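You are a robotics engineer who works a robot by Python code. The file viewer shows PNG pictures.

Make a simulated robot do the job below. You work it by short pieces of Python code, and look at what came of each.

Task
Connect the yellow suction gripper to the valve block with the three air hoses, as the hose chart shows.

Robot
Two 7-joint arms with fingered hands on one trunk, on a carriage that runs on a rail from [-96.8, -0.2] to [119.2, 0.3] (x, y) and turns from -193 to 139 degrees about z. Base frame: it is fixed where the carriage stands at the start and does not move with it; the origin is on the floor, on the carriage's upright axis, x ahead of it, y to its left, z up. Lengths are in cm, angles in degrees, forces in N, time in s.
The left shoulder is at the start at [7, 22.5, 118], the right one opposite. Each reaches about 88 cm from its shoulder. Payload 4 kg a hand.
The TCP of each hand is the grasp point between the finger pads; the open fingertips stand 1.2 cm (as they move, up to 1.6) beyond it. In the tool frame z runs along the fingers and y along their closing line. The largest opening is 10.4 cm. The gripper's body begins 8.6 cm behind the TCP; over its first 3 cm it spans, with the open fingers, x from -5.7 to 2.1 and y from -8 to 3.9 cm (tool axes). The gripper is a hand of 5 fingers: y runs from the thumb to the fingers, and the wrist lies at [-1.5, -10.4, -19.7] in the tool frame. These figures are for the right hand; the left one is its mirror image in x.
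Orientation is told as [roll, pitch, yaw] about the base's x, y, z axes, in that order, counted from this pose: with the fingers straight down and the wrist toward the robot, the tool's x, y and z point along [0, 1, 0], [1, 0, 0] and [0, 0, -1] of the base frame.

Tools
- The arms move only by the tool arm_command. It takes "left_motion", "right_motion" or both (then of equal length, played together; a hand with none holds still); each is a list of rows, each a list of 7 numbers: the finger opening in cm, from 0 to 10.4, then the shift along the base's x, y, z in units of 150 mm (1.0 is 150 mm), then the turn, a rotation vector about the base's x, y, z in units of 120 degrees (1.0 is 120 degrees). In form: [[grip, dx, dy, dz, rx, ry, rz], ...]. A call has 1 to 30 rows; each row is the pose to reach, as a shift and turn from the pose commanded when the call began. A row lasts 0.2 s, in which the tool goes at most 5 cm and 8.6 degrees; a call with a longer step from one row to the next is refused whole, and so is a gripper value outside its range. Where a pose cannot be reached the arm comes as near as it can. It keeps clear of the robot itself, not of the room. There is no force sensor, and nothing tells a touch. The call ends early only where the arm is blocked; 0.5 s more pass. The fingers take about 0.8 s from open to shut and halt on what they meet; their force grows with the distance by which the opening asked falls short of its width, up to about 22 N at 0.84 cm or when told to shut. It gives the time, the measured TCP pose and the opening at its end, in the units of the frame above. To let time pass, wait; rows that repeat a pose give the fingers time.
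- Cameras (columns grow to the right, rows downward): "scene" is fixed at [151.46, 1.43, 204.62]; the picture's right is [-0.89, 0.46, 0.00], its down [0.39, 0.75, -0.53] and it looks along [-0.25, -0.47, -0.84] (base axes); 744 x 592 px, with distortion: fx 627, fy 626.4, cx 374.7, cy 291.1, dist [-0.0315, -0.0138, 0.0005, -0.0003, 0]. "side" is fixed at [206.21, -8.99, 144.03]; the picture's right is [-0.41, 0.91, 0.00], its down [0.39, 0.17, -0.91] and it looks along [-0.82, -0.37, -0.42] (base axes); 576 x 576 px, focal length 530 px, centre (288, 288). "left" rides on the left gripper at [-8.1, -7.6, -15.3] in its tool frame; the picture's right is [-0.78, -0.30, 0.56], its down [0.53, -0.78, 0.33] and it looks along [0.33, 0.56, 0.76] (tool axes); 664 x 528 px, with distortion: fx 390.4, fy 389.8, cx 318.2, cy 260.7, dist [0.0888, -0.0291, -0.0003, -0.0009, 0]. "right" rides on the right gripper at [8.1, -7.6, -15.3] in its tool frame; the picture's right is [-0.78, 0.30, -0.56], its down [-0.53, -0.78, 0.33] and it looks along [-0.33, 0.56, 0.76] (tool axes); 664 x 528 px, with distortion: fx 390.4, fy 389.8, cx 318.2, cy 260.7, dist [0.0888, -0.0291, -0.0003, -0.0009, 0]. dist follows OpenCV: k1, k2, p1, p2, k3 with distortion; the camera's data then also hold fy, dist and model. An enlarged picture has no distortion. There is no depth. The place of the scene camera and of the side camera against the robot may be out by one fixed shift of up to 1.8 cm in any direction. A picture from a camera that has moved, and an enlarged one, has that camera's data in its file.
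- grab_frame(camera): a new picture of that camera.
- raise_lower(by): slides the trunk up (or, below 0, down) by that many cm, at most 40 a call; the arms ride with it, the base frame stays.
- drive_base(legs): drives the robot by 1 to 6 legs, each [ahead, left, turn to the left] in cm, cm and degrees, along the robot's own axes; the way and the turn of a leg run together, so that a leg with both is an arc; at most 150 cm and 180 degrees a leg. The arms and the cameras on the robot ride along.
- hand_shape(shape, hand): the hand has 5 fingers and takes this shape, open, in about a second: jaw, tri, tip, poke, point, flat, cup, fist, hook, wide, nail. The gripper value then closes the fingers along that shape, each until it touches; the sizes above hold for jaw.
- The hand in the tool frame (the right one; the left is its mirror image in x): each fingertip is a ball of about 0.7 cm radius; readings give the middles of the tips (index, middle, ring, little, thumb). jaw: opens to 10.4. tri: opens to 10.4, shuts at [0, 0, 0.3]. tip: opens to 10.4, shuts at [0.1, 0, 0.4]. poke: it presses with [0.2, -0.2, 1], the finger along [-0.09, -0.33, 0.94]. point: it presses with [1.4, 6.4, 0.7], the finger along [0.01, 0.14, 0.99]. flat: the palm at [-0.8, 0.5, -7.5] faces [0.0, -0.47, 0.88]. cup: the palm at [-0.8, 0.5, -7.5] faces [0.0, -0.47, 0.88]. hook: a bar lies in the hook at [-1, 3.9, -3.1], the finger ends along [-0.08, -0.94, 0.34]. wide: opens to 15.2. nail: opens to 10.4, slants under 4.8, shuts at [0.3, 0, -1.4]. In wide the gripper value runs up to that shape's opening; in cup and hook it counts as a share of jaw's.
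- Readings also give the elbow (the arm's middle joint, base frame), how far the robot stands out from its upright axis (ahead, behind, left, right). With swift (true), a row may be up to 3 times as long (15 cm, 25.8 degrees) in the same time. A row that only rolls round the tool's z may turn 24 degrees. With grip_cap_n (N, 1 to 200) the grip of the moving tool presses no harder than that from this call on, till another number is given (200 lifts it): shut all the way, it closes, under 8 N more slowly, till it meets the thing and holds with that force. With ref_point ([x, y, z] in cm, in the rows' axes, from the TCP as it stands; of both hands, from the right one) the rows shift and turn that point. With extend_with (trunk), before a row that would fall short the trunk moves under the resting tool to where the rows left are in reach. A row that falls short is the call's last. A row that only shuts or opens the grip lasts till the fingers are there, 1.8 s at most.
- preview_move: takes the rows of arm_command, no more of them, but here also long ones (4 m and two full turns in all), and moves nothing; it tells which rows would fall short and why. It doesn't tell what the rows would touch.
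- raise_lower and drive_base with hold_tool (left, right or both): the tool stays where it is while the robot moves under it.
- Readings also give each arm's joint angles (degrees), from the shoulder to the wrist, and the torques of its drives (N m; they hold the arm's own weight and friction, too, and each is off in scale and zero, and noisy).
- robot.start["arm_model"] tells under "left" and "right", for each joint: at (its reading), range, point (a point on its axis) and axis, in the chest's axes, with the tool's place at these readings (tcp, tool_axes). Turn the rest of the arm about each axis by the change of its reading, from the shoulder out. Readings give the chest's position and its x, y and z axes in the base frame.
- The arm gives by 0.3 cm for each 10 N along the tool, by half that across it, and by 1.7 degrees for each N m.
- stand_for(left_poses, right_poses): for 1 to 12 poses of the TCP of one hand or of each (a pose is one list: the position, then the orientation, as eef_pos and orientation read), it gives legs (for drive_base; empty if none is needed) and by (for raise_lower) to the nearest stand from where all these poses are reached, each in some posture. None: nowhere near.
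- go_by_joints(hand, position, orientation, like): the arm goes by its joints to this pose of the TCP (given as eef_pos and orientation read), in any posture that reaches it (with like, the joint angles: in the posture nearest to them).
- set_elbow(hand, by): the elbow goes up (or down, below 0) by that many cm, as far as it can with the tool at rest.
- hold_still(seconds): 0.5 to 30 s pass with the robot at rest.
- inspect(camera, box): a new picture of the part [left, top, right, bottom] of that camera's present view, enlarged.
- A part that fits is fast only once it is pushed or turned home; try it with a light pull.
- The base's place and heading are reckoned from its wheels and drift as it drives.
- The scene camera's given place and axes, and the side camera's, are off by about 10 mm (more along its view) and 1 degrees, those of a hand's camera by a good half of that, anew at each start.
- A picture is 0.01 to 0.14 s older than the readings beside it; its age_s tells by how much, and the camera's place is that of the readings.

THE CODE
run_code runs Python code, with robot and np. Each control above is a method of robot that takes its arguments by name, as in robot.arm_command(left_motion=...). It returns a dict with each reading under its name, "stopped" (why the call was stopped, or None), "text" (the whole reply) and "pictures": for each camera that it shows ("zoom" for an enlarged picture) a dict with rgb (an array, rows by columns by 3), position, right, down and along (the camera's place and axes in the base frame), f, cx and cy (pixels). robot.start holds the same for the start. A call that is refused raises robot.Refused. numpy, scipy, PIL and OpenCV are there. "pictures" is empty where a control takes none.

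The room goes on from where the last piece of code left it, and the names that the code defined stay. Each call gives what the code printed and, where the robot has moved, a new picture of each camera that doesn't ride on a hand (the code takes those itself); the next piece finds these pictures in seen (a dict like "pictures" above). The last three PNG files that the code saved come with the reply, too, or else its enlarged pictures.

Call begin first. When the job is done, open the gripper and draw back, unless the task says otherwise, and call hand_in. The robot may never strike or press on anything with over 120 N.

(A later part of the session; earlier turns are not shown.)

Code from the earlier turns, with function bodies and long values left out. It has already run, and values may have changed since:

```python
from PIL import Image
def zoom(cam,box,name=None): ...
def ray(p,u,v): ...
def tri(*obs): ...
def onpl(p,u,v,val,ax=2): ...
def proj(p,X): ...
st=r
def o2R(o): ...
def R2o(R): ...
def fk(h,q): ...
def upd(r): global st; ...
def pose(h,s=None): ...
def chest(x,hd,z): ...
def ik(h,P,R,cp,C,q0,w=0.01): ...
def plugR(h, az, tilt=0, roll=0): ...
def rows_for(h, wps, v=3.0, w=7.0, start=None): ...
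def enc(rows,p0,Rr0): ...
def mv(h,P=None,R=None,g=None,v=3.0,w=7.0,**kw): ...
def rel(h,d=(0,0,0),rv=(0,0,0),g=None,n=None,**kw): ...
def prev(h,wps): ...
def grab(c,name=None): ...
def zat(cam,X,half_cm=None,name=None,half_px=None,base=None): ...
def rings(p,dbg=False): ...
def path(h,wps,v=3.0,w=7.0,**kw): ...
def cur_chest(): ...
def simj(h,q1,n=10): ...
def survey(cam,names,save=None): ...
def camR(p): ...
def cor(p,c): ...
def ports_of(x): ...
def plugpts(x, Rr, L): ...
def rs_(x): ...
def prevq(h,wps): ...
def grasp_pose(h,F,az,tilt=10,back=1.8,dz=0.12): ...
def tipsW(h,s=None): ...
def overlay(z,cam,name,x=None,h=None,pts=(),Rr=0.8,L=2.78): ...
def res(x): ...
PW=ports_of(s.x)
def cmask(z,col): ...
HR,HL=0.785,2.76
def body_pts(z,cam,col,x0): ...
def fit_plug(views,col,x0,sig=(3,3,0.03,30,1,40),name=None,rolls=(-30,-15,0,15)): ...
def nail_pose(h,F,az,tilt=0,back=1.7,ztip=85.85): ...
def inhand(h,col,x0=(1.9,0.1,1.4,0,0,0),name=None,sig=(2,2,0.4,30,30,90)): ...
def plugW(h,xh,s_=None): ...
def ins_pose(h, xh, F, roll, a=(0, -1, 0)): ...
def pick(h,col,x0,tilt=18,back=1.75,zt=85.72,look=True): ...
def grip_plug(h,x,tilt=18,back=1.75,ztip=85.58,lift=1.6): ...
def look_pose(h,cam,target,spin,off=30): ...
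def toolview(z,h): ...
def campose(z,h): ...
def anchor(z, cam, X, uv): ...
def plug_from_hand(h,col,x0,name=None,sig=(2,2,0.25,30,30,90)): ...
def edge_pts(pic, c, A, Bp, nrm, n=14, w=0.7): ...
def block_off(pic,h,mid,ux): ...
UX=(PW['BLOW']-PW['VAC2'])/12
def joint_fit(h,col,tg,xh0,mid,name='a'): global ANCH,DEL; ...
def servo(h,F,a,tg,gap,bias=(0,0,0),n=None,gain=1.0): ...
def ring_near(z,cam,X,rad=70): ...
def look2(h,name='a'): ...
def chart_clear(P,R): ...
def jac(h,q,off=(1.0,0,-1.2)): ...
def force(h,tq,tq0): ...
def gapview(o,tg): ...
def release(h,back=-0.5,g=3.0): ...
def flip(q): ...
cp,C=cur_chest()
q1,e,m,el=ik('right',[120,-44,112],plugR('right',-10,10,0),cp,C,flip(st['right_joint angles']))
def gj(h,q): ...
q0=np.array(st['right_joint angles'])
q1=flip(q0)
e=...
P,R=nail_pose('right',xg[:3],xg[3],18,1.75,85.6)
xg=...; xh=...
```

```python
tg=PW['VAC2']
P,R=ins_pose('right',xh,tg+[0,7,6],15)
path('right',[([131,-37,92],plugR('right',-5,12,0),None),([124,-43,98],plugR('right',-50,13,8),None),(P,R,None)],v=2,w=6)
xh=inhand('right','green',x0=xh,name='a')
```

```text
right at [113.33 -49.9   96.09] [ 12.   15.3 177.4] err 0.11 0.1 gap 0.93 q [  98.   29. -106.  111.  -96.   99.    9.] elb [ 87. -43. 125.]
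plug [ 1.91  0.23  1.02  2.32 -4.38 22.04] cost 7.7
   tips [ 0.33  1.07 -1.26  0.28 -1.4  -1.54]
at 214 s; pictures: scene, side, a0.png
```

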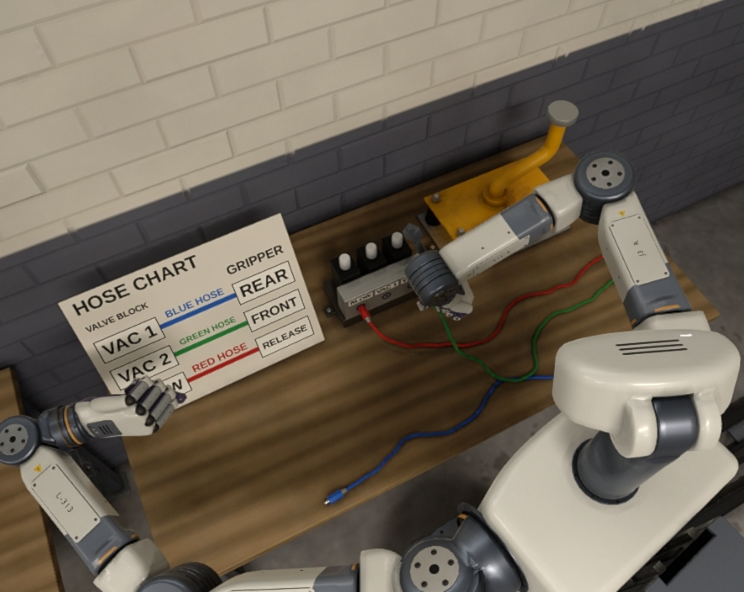

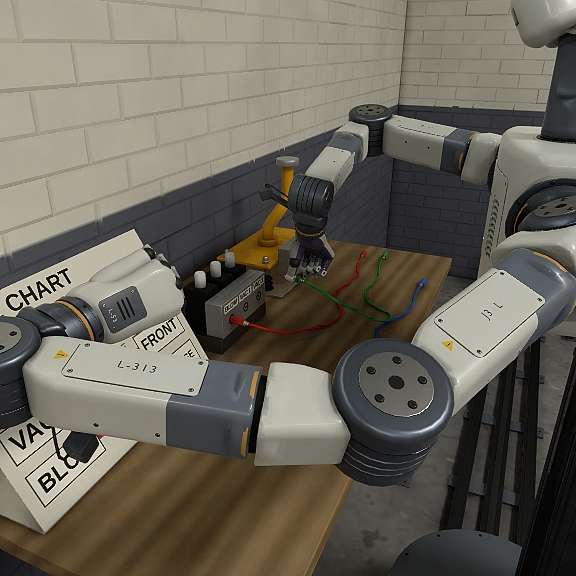

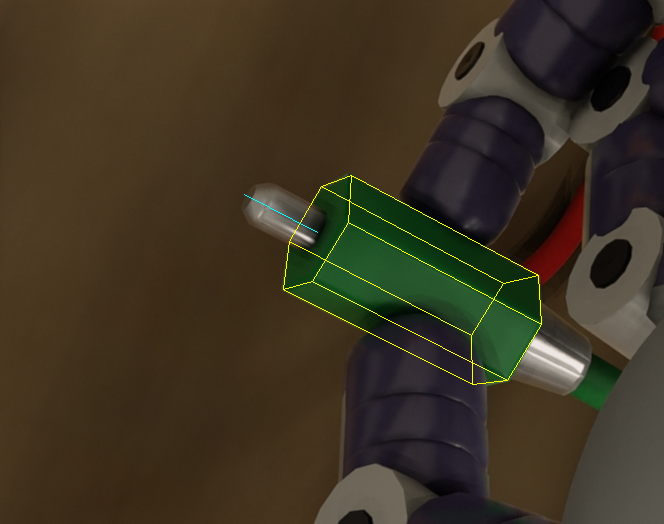

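```python
P,R=ins_pose('right',xh,tg+[0,3.2,0],15)
path('right',[(P+[0,2,0.5],R,None),(P,R,None)],v=2,w=6,grip_cap_n=12)
Pl2,Rl2=look_pose('left',tg+[34,7,8],tg+[0,1.5,0],135);print(Pl2,chart_clear(Pl2,Rl2))
path('left',[(Pl2+[8,3,5],Rl2,None),(Pl2,Rl2,None)],v=4.5,w=8)
xh,F,a,zr=plug_from_hand('right','green',xh,'a');print(F-tg,np.degrees(a))
pr=grab('right');block_off(pr,'right',PW['VAC1'],UX)
zl=zat('left',tg+[0,2,0],4,'b');print(proj(cor(zl,'left'),tg))
```

```text
right at [113.37 -53.48  90.17] [  3.9  15.  177.8] err 0.12 0.2 gap 0.99 q [  94.   26. -110.   97.  -95.   93.   -5.] elb [ 89. -44. 122.]
[129.89 -56.   105.31] (array([14.2,  7.9, 22. , 15.6, 15.2,  8.9, 23. , 16.6, 14.1, 12.9]), np.float64(99.40621435609324))
left at [129.66 -55.95 105.24] [ 75.2 -16.4 124.2] err 0.24 0.2 gap 9.59 q [ 61.  34. -61.  75. -29.  72.  27.] elb [163. -25. 107.]
plug [ 1.82  0.31  1.02  5.66 -3.01 20.56] cost 6.4
[ 0.21  3.32 -0.14] [  3.1  -57.17   2.28]
front edge off -0.2 0.01 11 ends {-1: (0.1, 0.01)}
[365.93 406.77]
at 220 s; pictures: scene, side, a0.png, b.png
```

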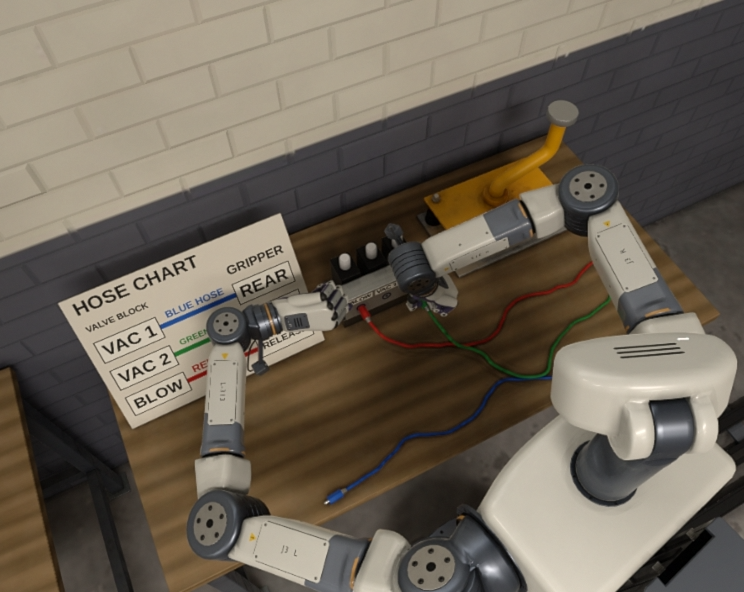

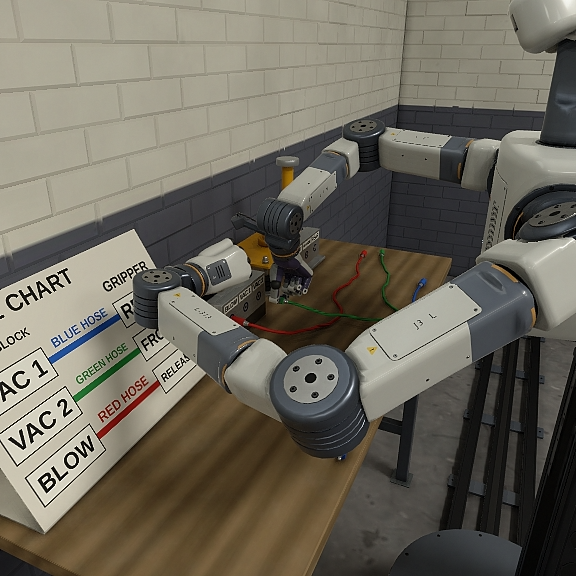

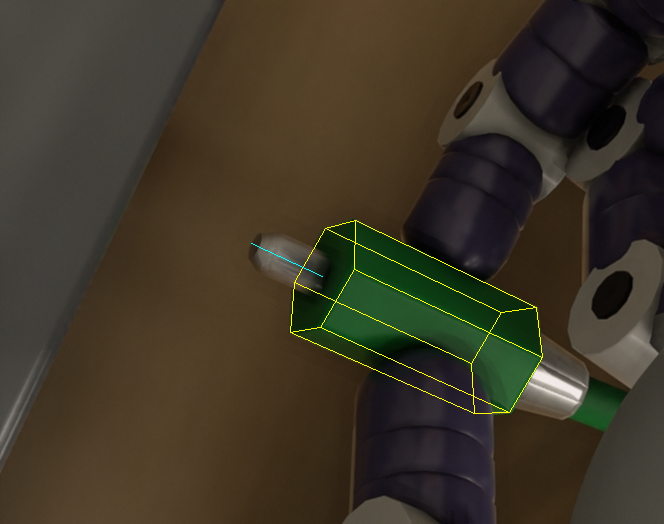

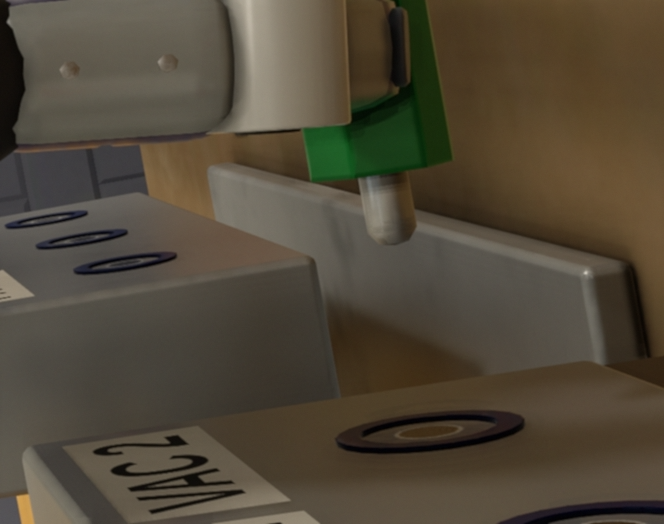

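```python
def measure(h,col,tg,mid,xh0,name='a'):
    global MEAS
    o='left' if h=='right' else 'right';s=1 if h=='right' else -1
    p,R=pose(h);pr=grab(h);zr=zat(h,p+R@[1.3*s,0,-1.2],4,base=pr);zl=zat(o,tg+[0,2,0],4)
    ey,ex=block_off(pr,h,mid,UX);exs=[v[0]-0.05*k for k,v in ex.items() if v[1]<0.06]
    d0=np.array([-np.mean(exs) if exs else DX0,-ey if np.isfinite(ey) else 0,0])
    x=fit_plug([(toolview(zr,h),h)],col,xh0,sig=(2,2,0.25,30,30,90),name='t',rolls=(-20,0,20))
    p,R=campose(pr,h);B=R@np.diag([s,-s,-1.]);M=plugpts(x,HR,HL)[1]
    MEAS=dict(h=h,o=o,tg=tg,zl=zl,F=p+d0+B@x[:3],a=B@M[:,0],cam=cor(pr,h)['position']+d0,d0=d0,x=x)
    Image.fromarray(np.hstack([np.array(Image.open('t0.png')),(255*(zl['rgb']/255)**0.75).astype(np.uint8)])[:, ::1]).save(name+'.png')
    Image.fromarray(zl['rgb']).point(lambda v:255*(v/255)**0.75).save(name+'2.png')
    print('F-port',MEAS['F']-tg,'axis',np.degrees(MEAS['a'][[0,2]]));return x
def solve(hole,tipc,axis_pts=None):
    global DEL
    m=MEAS;cl=anchor(m['zl'],m['o'],m['tg'],hole);T=m['F']+m['a']*0.65
    o2,d2=ray(cl,*tipc);o1=m['cam'];d1=(T-o1)/np.linalg.norm(T-o1)
    A=np.zeros((3,3));b=np.zeros(3)
    for o_,d_,w in [(o1,d1,1),(o2,d2,3)]:
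        M=w*(np.eye(3)-np.outer(d_,d_));A+=M;b+=M@o_
    X=np.linalg.solve(A,b);a=m['a'].copy()
    if axis_pts is not None:
        n=np.cross(ray(cl,*axis_pts[0])[1],ray(cl,*axis_pts[1])[1]);n1=np.cross(d1,a);a2=np.cross(n,n1);a2/=np.linalg.norm(a2)*np.sign(a2@a);print('axis two-view',np.degrees(a2[[0,2]]));a=(a+a2)/np.linalg.norm(a+a2)
    DEL=m['d0']+X-T
    print('shift from single view',X-T,'miss',np.linalg.norm(np.cross(X-o2,d2)).round(2),'tip-port',X+a*0.28-m['tg']);return X-a*0.65,a
DX0=-0.15
MEAS=dict(h='right',o='left',tg=tg,zl=zl,F=F+[-0.15,0.2,0],a=a,cam=cor(pr,'right')['position']+[-0.15,0.2,0],d0=np.array([-0.15,0.2,0]))
F,a=solve((429,431),(390,221),((452,160),(427,0)))
servo('right',F,a,tg,0.8)
xh=measure('right','green',tg,PW['VAC1'],xh)
```

```text
axis two-view [3.17 2.68]
shift from single view [ 0.02 -0.03  0.11] miss 0.0 tip-port [0.14 2.56 0.02]
move [-0.14 -1.77 -0.01] rot [ 2.48  0.   -3.13]
right at [113.45 -55.45  90.42] [  1.3  15.  174.2] gap 0.99
front edge off -0.14 0.12 10 ends {-1: (-0.14, 0.01)}
plug [ 1.06  0.06  1.07 13.04 21.67 12.02] cost 67.2
F-port [-0.12  2.38  0.05] axis [ 0.45 24.51]
at 221 s; pictures: scene, side, t0.png, a.png, a2.png
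```

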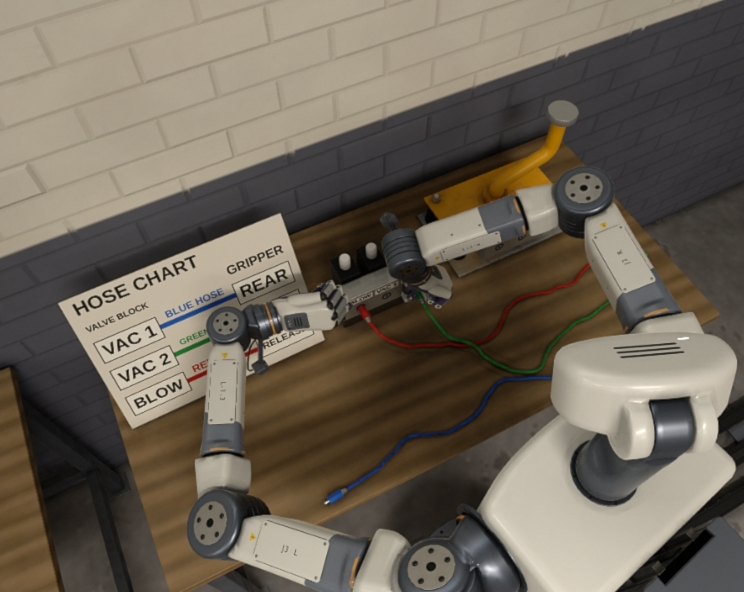

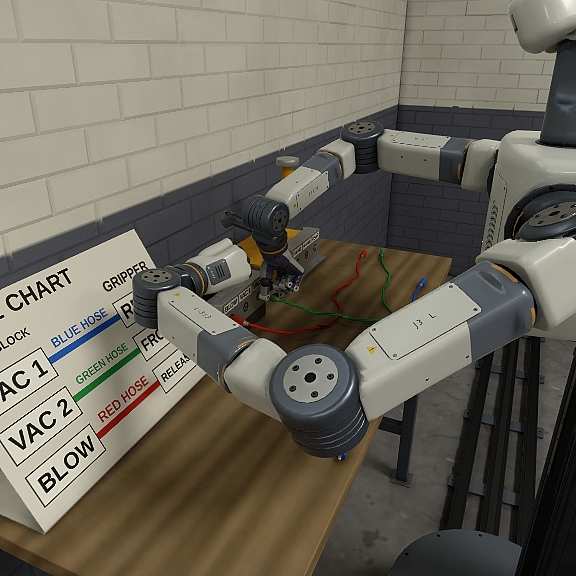

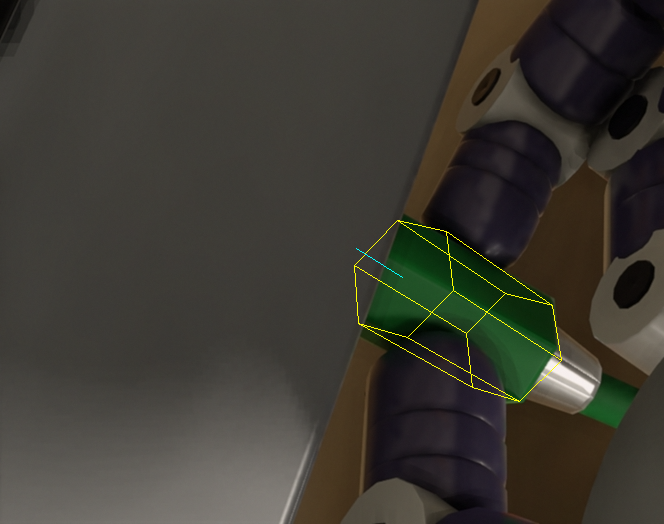

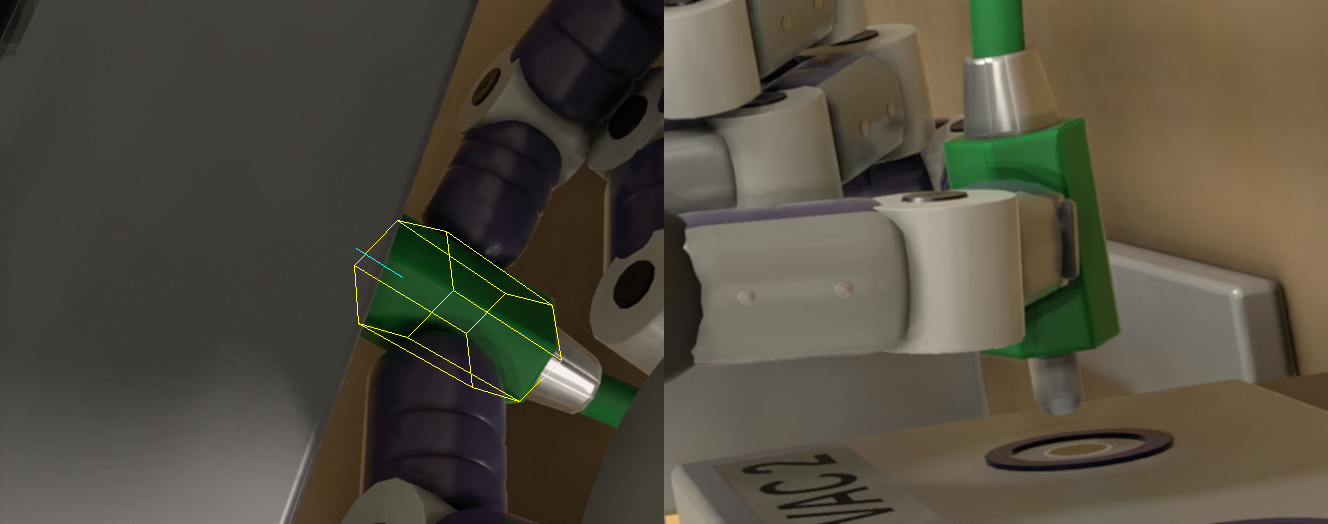

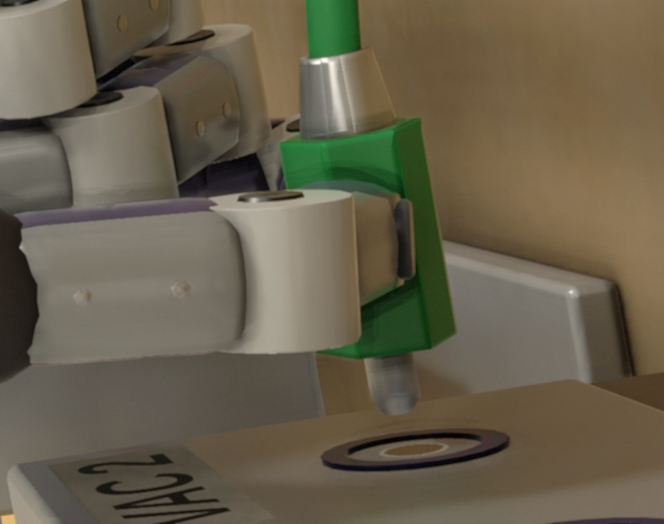

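```python
def remeasure(h,x,tg,mid,name='a'):
    global MEAS
    o='left' if h=='right' else 'right';s=1 if h=='right' else -1
    p,R=pose(h);pr=grab(h);zr=zat(h,p+R@[1.3*s,0,-1.2],4,base=pr);zl=zat(o,tg+[0,2,0],4)
    ey,ex=block_off(pr,h,mid,UX);exs=[v[0]-0.05*k for k,v in ex.items() if v[1]<0.06]
    d0=np.array([-np.mean(exs) if exs else DX0,-ey if np.isfinite(ey) else 0,0])
    p,R=campose(pr,h);B=R@np.diag([s,-s,-1.]);M=plugpts(x,HR,HL)[1]
    MEAS=dict(h=h,o=o,tg=tg,zl=zl,F=p+d0+B@x[:3],a=B@M[:,0],cam=cor(pr,h)['position']+d0,d0=d0,x=x)
    overlay(toolview(zr,h),h,name,x,Rr=HR,L=HL);print('F-port',MEAS['F']-tg,'axis',np.degrees(MEAS['a'][[0,2]]))
xh=np.array([1.82,0.31,1.02,5.66,-3.01,20.56])
remeasure('right',xh,tg,PW['VAC1'])
F,a=solve((415,450),(394,392),((394,392),(333,60)))
```

```text
front edge off -0.14 0.12 10 ends {-1: (-0.14, 0.0)}
F-port [0.04 1.59 0.08] axis [-0.03 -0.38]
axis two-view [0.18 0.72]
shift from single view [ 0.04 -0.1   0.07] miss 0.02 tip-port [0.08 0.56 0.14]
at 221 s; pictures: a.png
```

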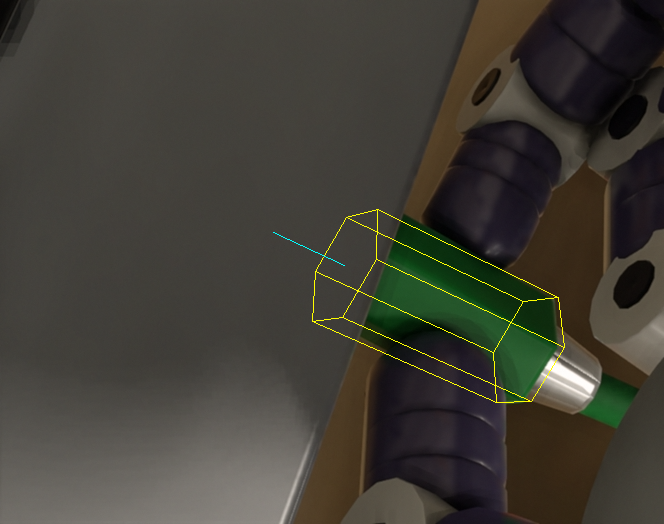

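```python
rel('right',[-0.03,-0.25,-0.12],n=2)
tq0=np.array(st['right_joint torques'])
rel('right',[0,-0.85,0],n=4)
print(force('right',st['right_joint torques'],tq0)[0])
zr,zl=look2('right','a')
```

```text
right at [113.58 -55.72  90.1 ] [  1.3  15.  174.2] gap 0.99
right at [113.3  -56.21  90.22] [  1.3  15.  174.2] gap 0.91
[-0.64 -4.07  0.09]
cam tcp [113.44 -56.21  90.15] tq [13.7, 0.42, 7.0, -1.34, -0.95, 0.17, 0.18] tips [ 0.31  1.06 -1.34  0.24 -1.31 -1.6 ]
at 223 s; pictures: scene, side, a.png
```

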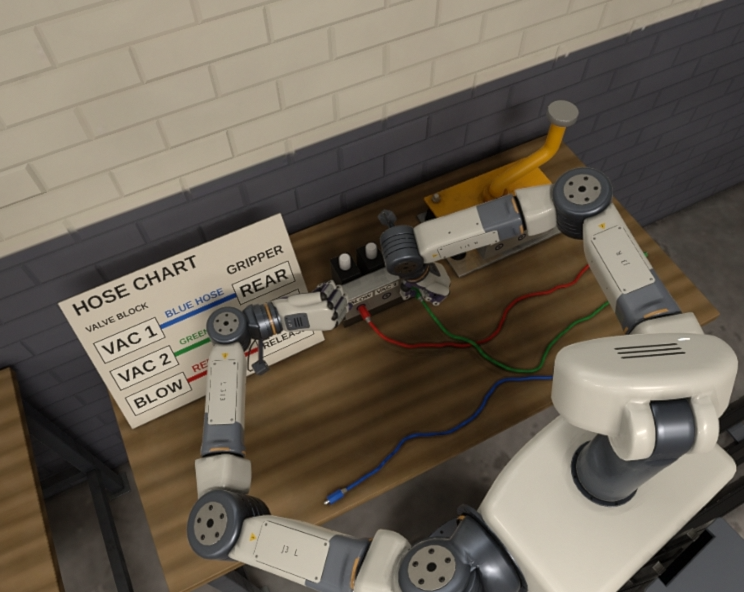

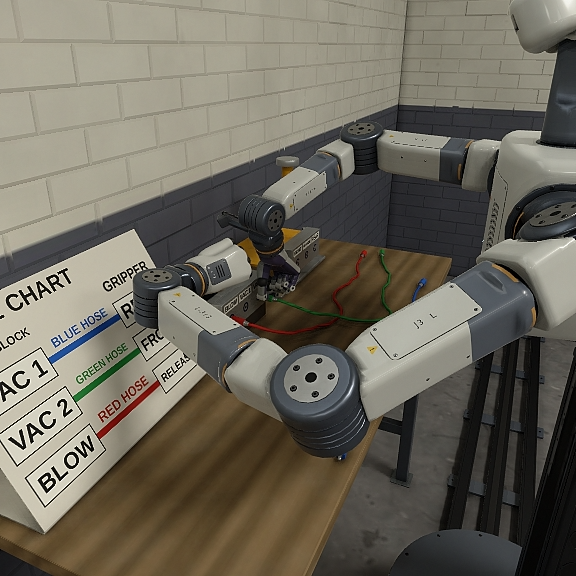

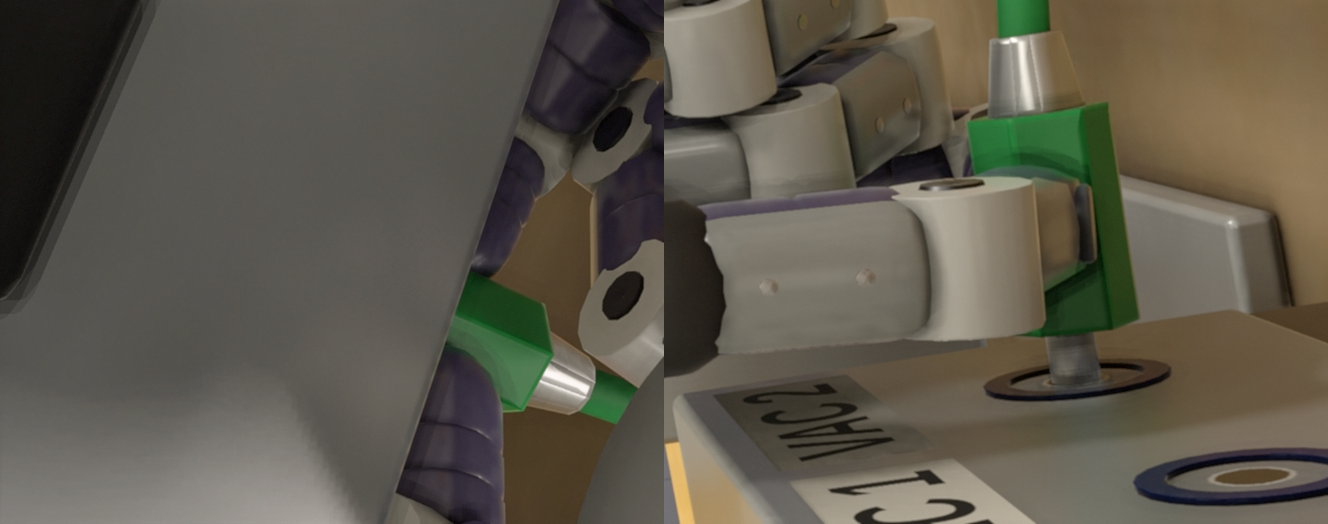

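```python
rel('right',[-0.05,-0.5,0],n=2,grip_cap_n=14)
print(force('right',st['right_joint torques'],tq0)[0])
zr,zl=look2('right','a')
zat('left',tg+[0,2,5],8,'b');
```

```text
right at [113.48 -56.56  90.33] [  1.3  15.  174.3] gap 0.78
[-1.01 -9.18  0.07]
cam tcp [113.44 -56.52  90.26] tq [14.78, 1.0, 7.37, -3.07, -2.02, -0.06, 0.33] tips [ 0.31  1.06 -1.34  0.08 -1.27 -1.6 ]
at 224 s; pictures: scene, side, a.png, b.png
```

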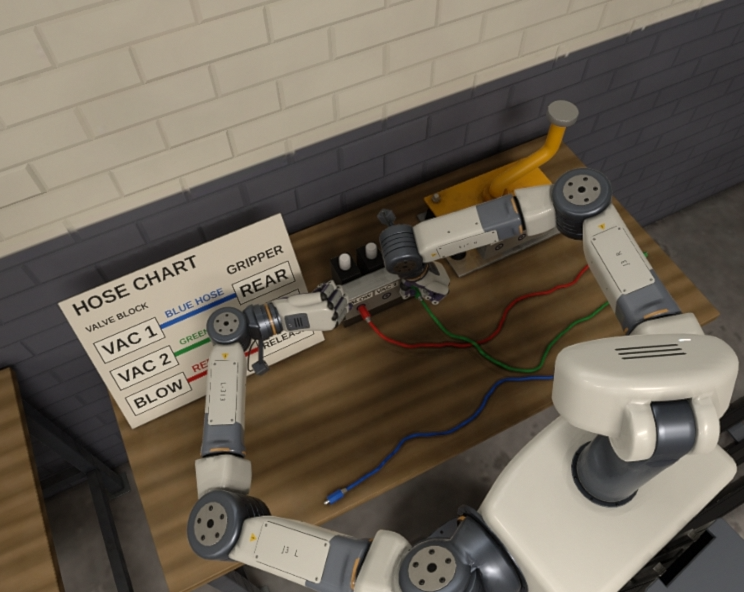

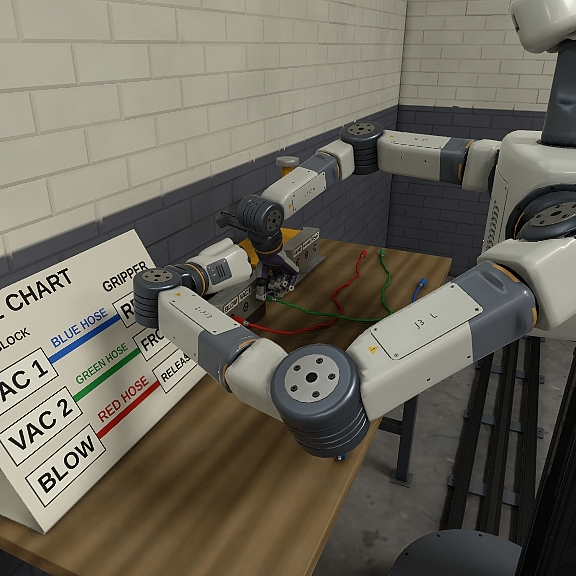

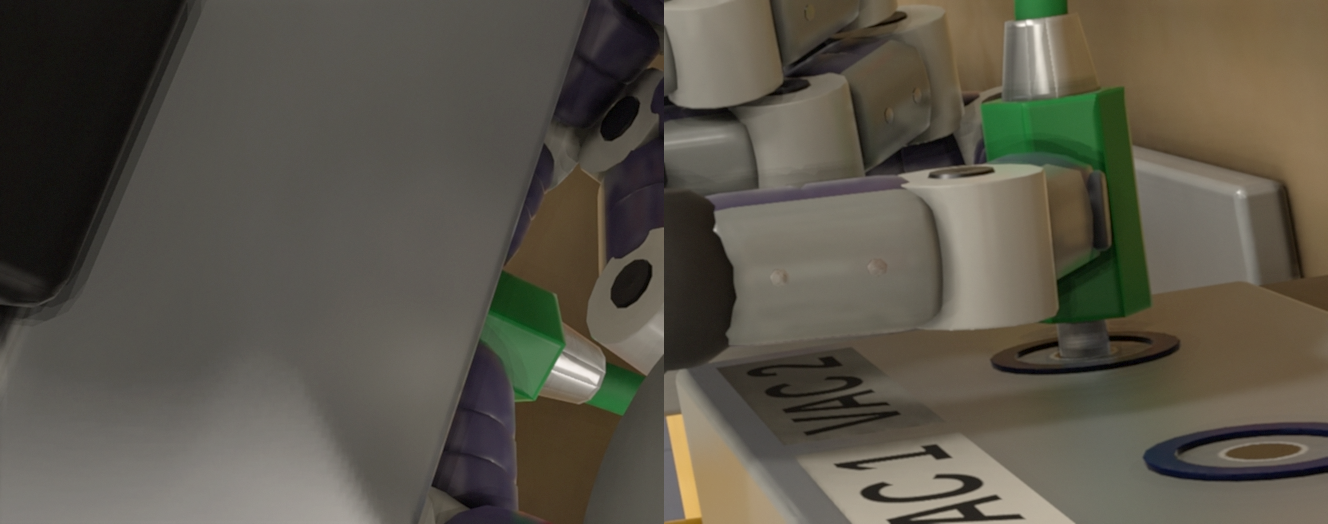

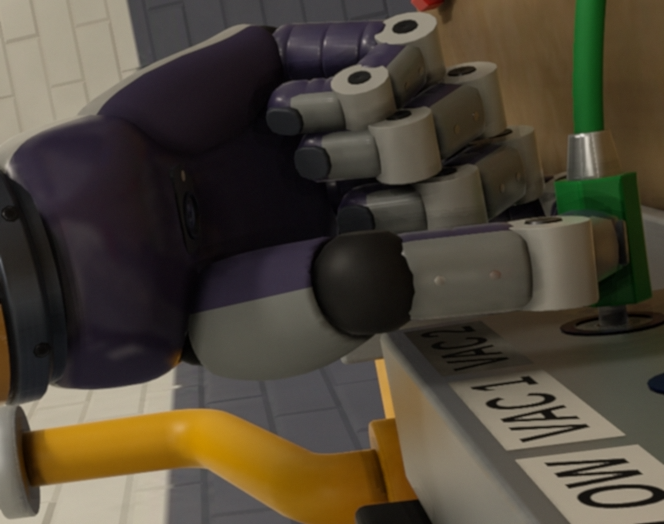

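```python
rel('right',[0,0.3,0],n=1,grip_cap_n=8)
p,R=pose('right')
rel('right',[0,0,0],R[:,1]*10,n=5,ref_point=list(map(float,R@[0.25,-0.15,-1.4])))
print(force('right',st['right_joint torques'],tq0)[0])
zr,zl=look2('right','a')
```

```text
right at [113.5  -56.39  90.1 ] [  1.4  15.2 174.1] gap 0.78
right at [113.4  -56.67  90.22] [ 11.   14.8 174.1] gap 0.76
[-2.2  -4.76  1.88]
cam tcp [113.51 -56.65  90.12] tq [14.5, 0.99, 6.88, -1.63, -1.33, 0.64, 0.3] tips [ 0.32  1.03 -1.27  0.27 -1.41 -1.49]
at 226 s; pictures: scene, side, a.png
```

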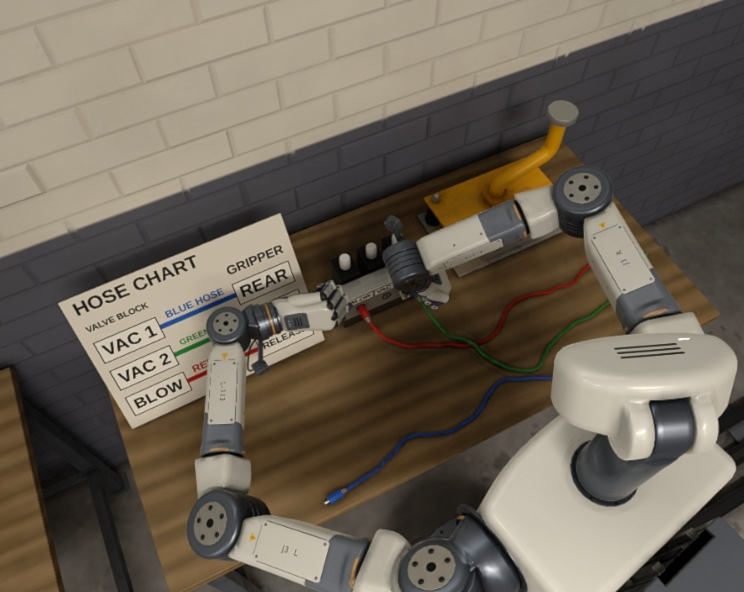

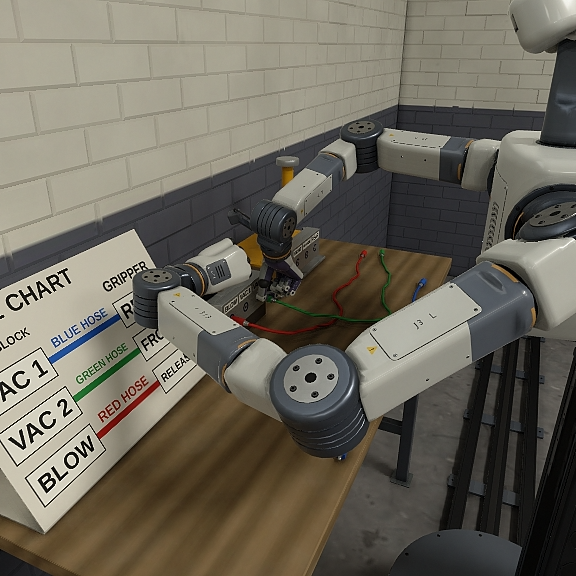

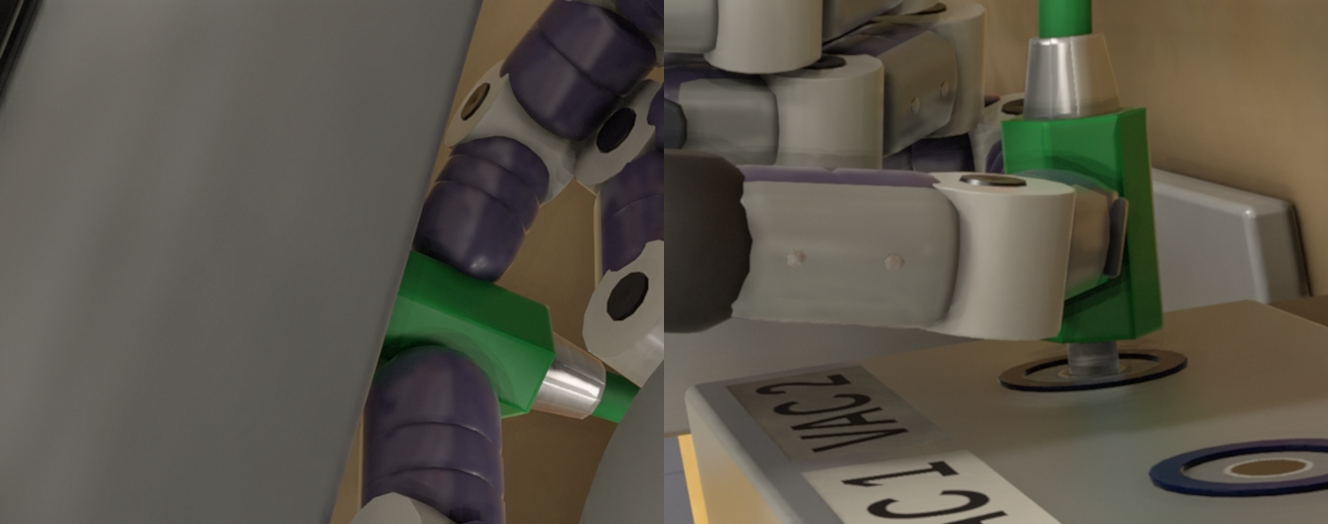

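```python
def pushes(h,tg,steps):
    o='left' if h=='right' else 'right';ims=[]
    for d,cap in steps:
        rel(h,d,n=1 if d[1]<0 else 2,grip_cap_n=cap)
        print('  F',force(h,st[h+'_joint torques'],tq0)[0],np.array(st[h+'_fingertips'])[[0,4]].ravel())
        ims.append(zat(o,tg+[0,1.5,0],3.2)['rgb'][:,130:590])
    Image.fromarray(np.hstack(ims)).point(lambda v:255*(v/255)**0.75).save('b.png')
pushes('right',tg,[([0.05,-0.45,0.13],16),([0,-0.55,0],20),([0,-0.5,0],20)])
```

```text
right at [113.45 -56.88  90.44] [ 11.1  14.7 174.2] gap 0.68
  F [-2.21 -8.36  1.58] [ 0.35  0.98 -1.34  0.12 -1.4  -1.55]
right at [113.55 -57.25  90.43] [ 11.1  14.8 174.3] gap 0.69
  F [ -2.42 -12.42   0.38] [ 0.36  1.04 -1.3  -0.05 -1.36 -1.51]
right at [113.5  -57.64  90.49] [ 11.1  14.8 174.3] gap 0.69
  F [ -1.56 -18.05  -1.3 ] [ 0.36  1.04 -1.3  -0.05 -1.36 -1.51]
at 228 s; pictures: scene, side, b.png
```

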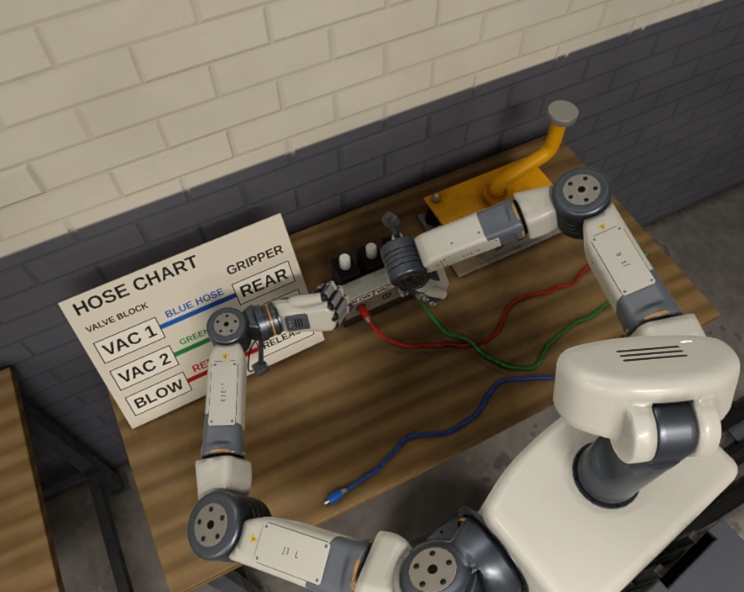

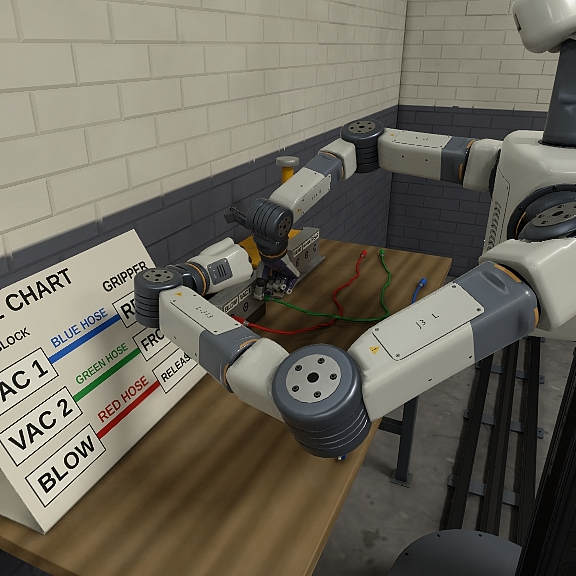

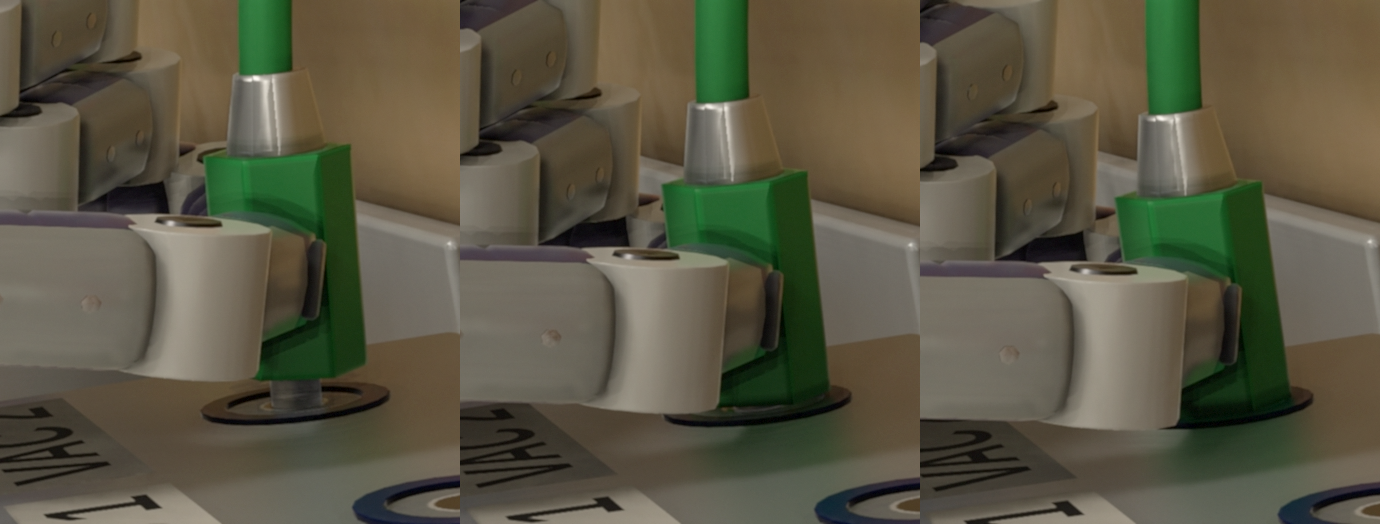

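```python
pushes('right',tg,[([0,-0.3,0],20),([0,1.6,0],20),([0,0.55,0],20)])
```

```text
right at [113.35 -57.88  90.54] [ 11.2  14.8 174.3] gap 0.67
  F [ -1.02 -17.17  -1.51] [ 0.36  1.04 -1.3  -0.15 -1.25 -1.64]
right at [113.56 -57.54  90.36] [ 11.6  15.  174.2] gap 0.64
  F [-1.33  9.24 -0.43] [ 0.47  0.99 -1.29  0.02 -1.3  -1.51]
right at [113.51 -57.13  90.45] [ 11.5  15.  174.2] gap 0.6
  F [-2.3  10.55  0.52] [ 0.47  0.99 -1.29  0.21 -1.47 -1.55]
at 231 s; pictures: scene, side, b.png
```

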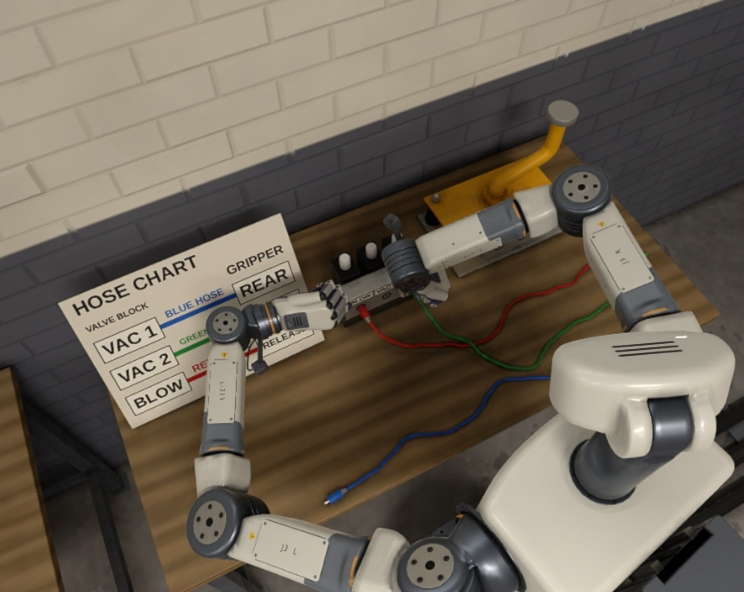

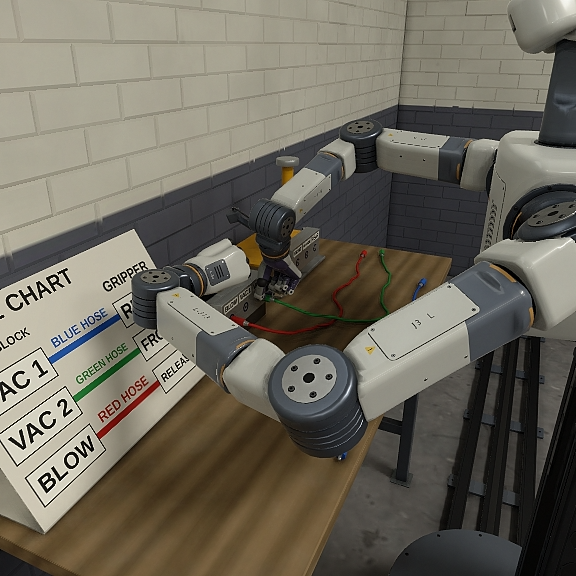

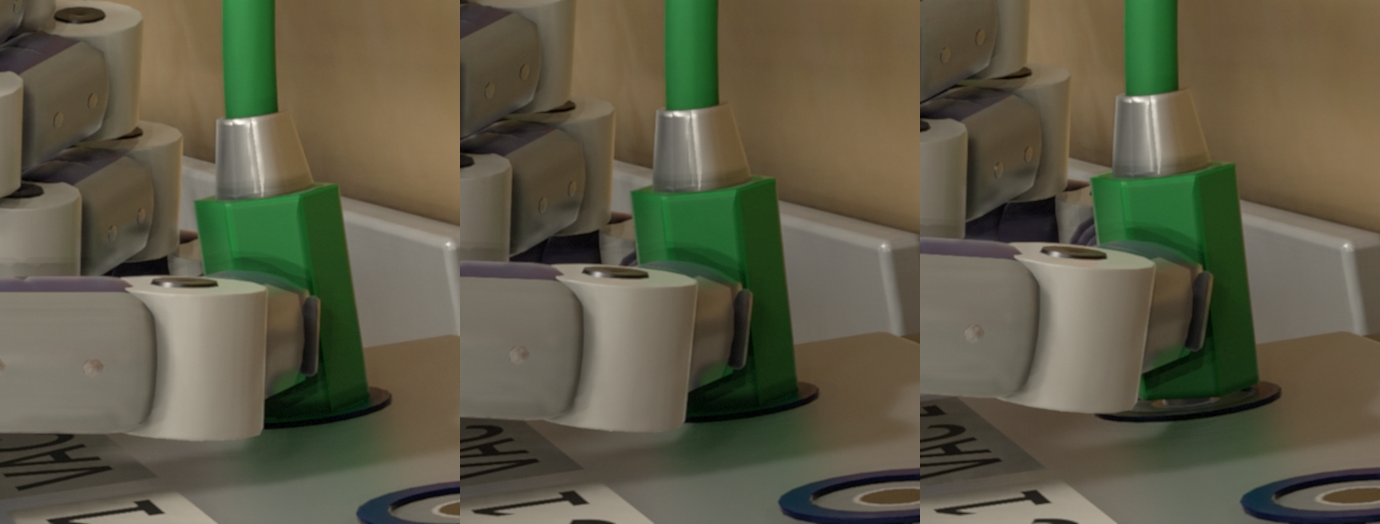

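```python
pushes('right',tg,[([0,-1.0,0],20),([0,-0.6,0],20),([0,-0.4,0],20)])
```

```text
right at [113.56 -57.33  90.4 ] [ 11.1  14.9 174.2] gap 0.58
  F [-2.06 -5.5  -0.87] [ 0.31  0.92 -1.29  0.05 -1.28 -1.5 ]
right at [113.36 -57.59  90.32] [ 11.1  14.8 174.1] gap 0.6
  F [ -0.76 -13.23  -1.22] [ 0.4   1.04 -1.21 -0.11 -1.28 -1.46]
right at [113.55 -57.75  90.51] [ 11.   14.8 174.1] gap 0.6
  F [ -0.64 -15.98  -0.93] [ 0.4   1.04 -1.21 -0.16 -1.35 -1.57]
at 233 s; pictures: scene, side, b.png
```

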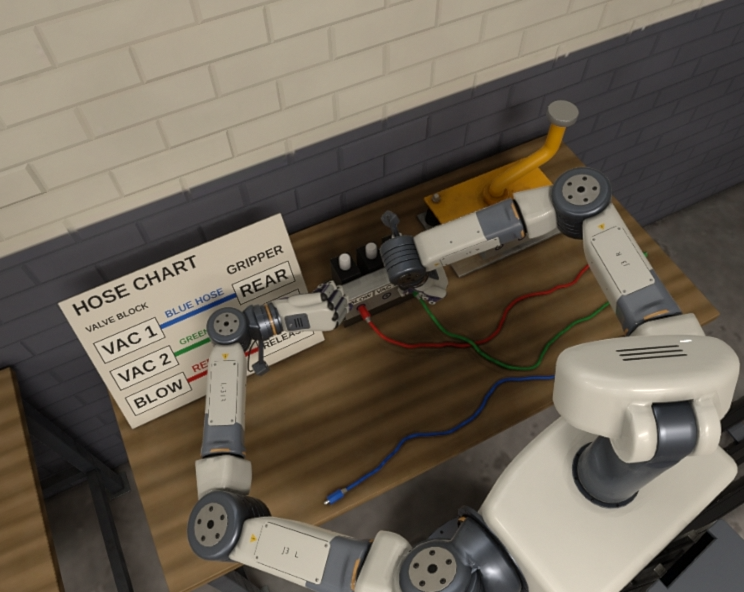

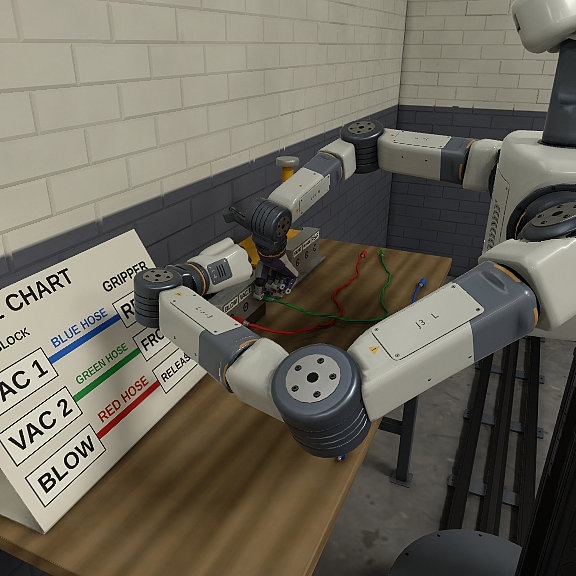

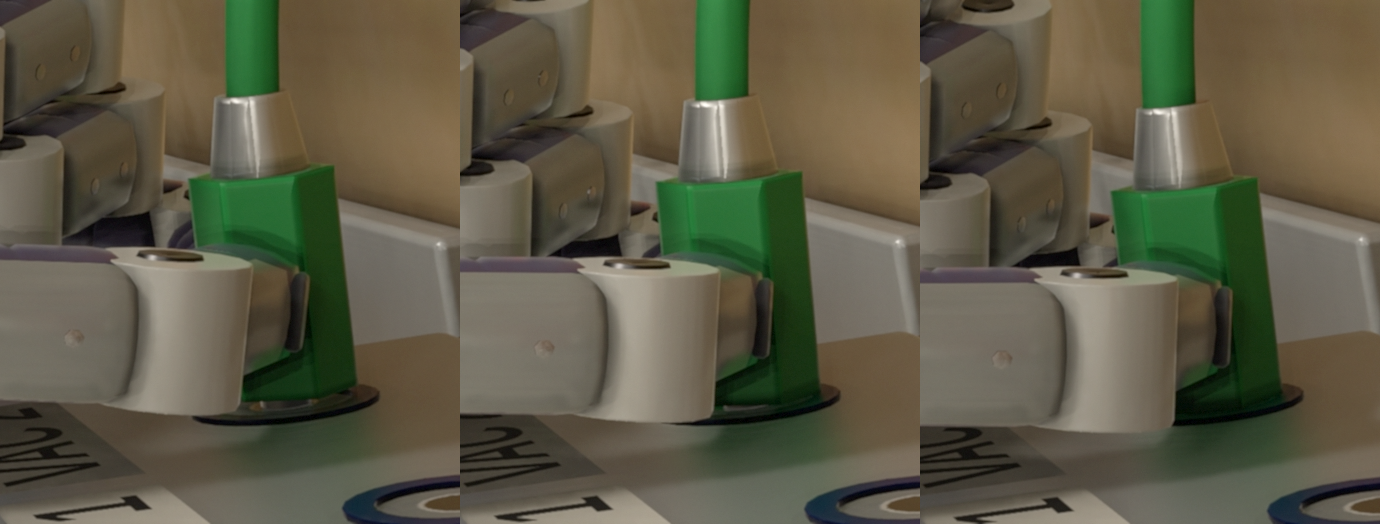

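```python
pushes('right',tg,[([0,-0.25,0],22),([0,0.9,0],20)])
release('right',back=0,g=2.6)
zat('left',tg+[5,1.5,0],5,'a');
```

```text
right at [113.44 -58.01  90.44] [ 11.   14.8 174.1] gap 0.63
  F [ -0.93 -19.08  -2.06] [ 0.4   1.04 -1.21 -0.3  -1.19 -1.62]
right at [113.51 -57.8   90.48] [ 11.4  14.9 174.1] gap 0.59
  F [-1.41  0.49 -1.3 ] [ 0.52  1.05 -1.28 -0.18 -1.31 -1.5 ]
right at [113.51 -57.8   90.47] [ 11.3  14.9 174.1] gap 0.59
right at [113.43 -57.88  90.32] [ 11.3  14.9 174. ] gap 2.66
right at [112.6  -56.72  93.18] [ 11.3  14.9 174. ] gap 2.59
right at [112.8  -53.59  97.31] [ 11.4  14.9 174. ] gap 2.59
at 239 s; pictures: scene, side, b.png, a.png
```

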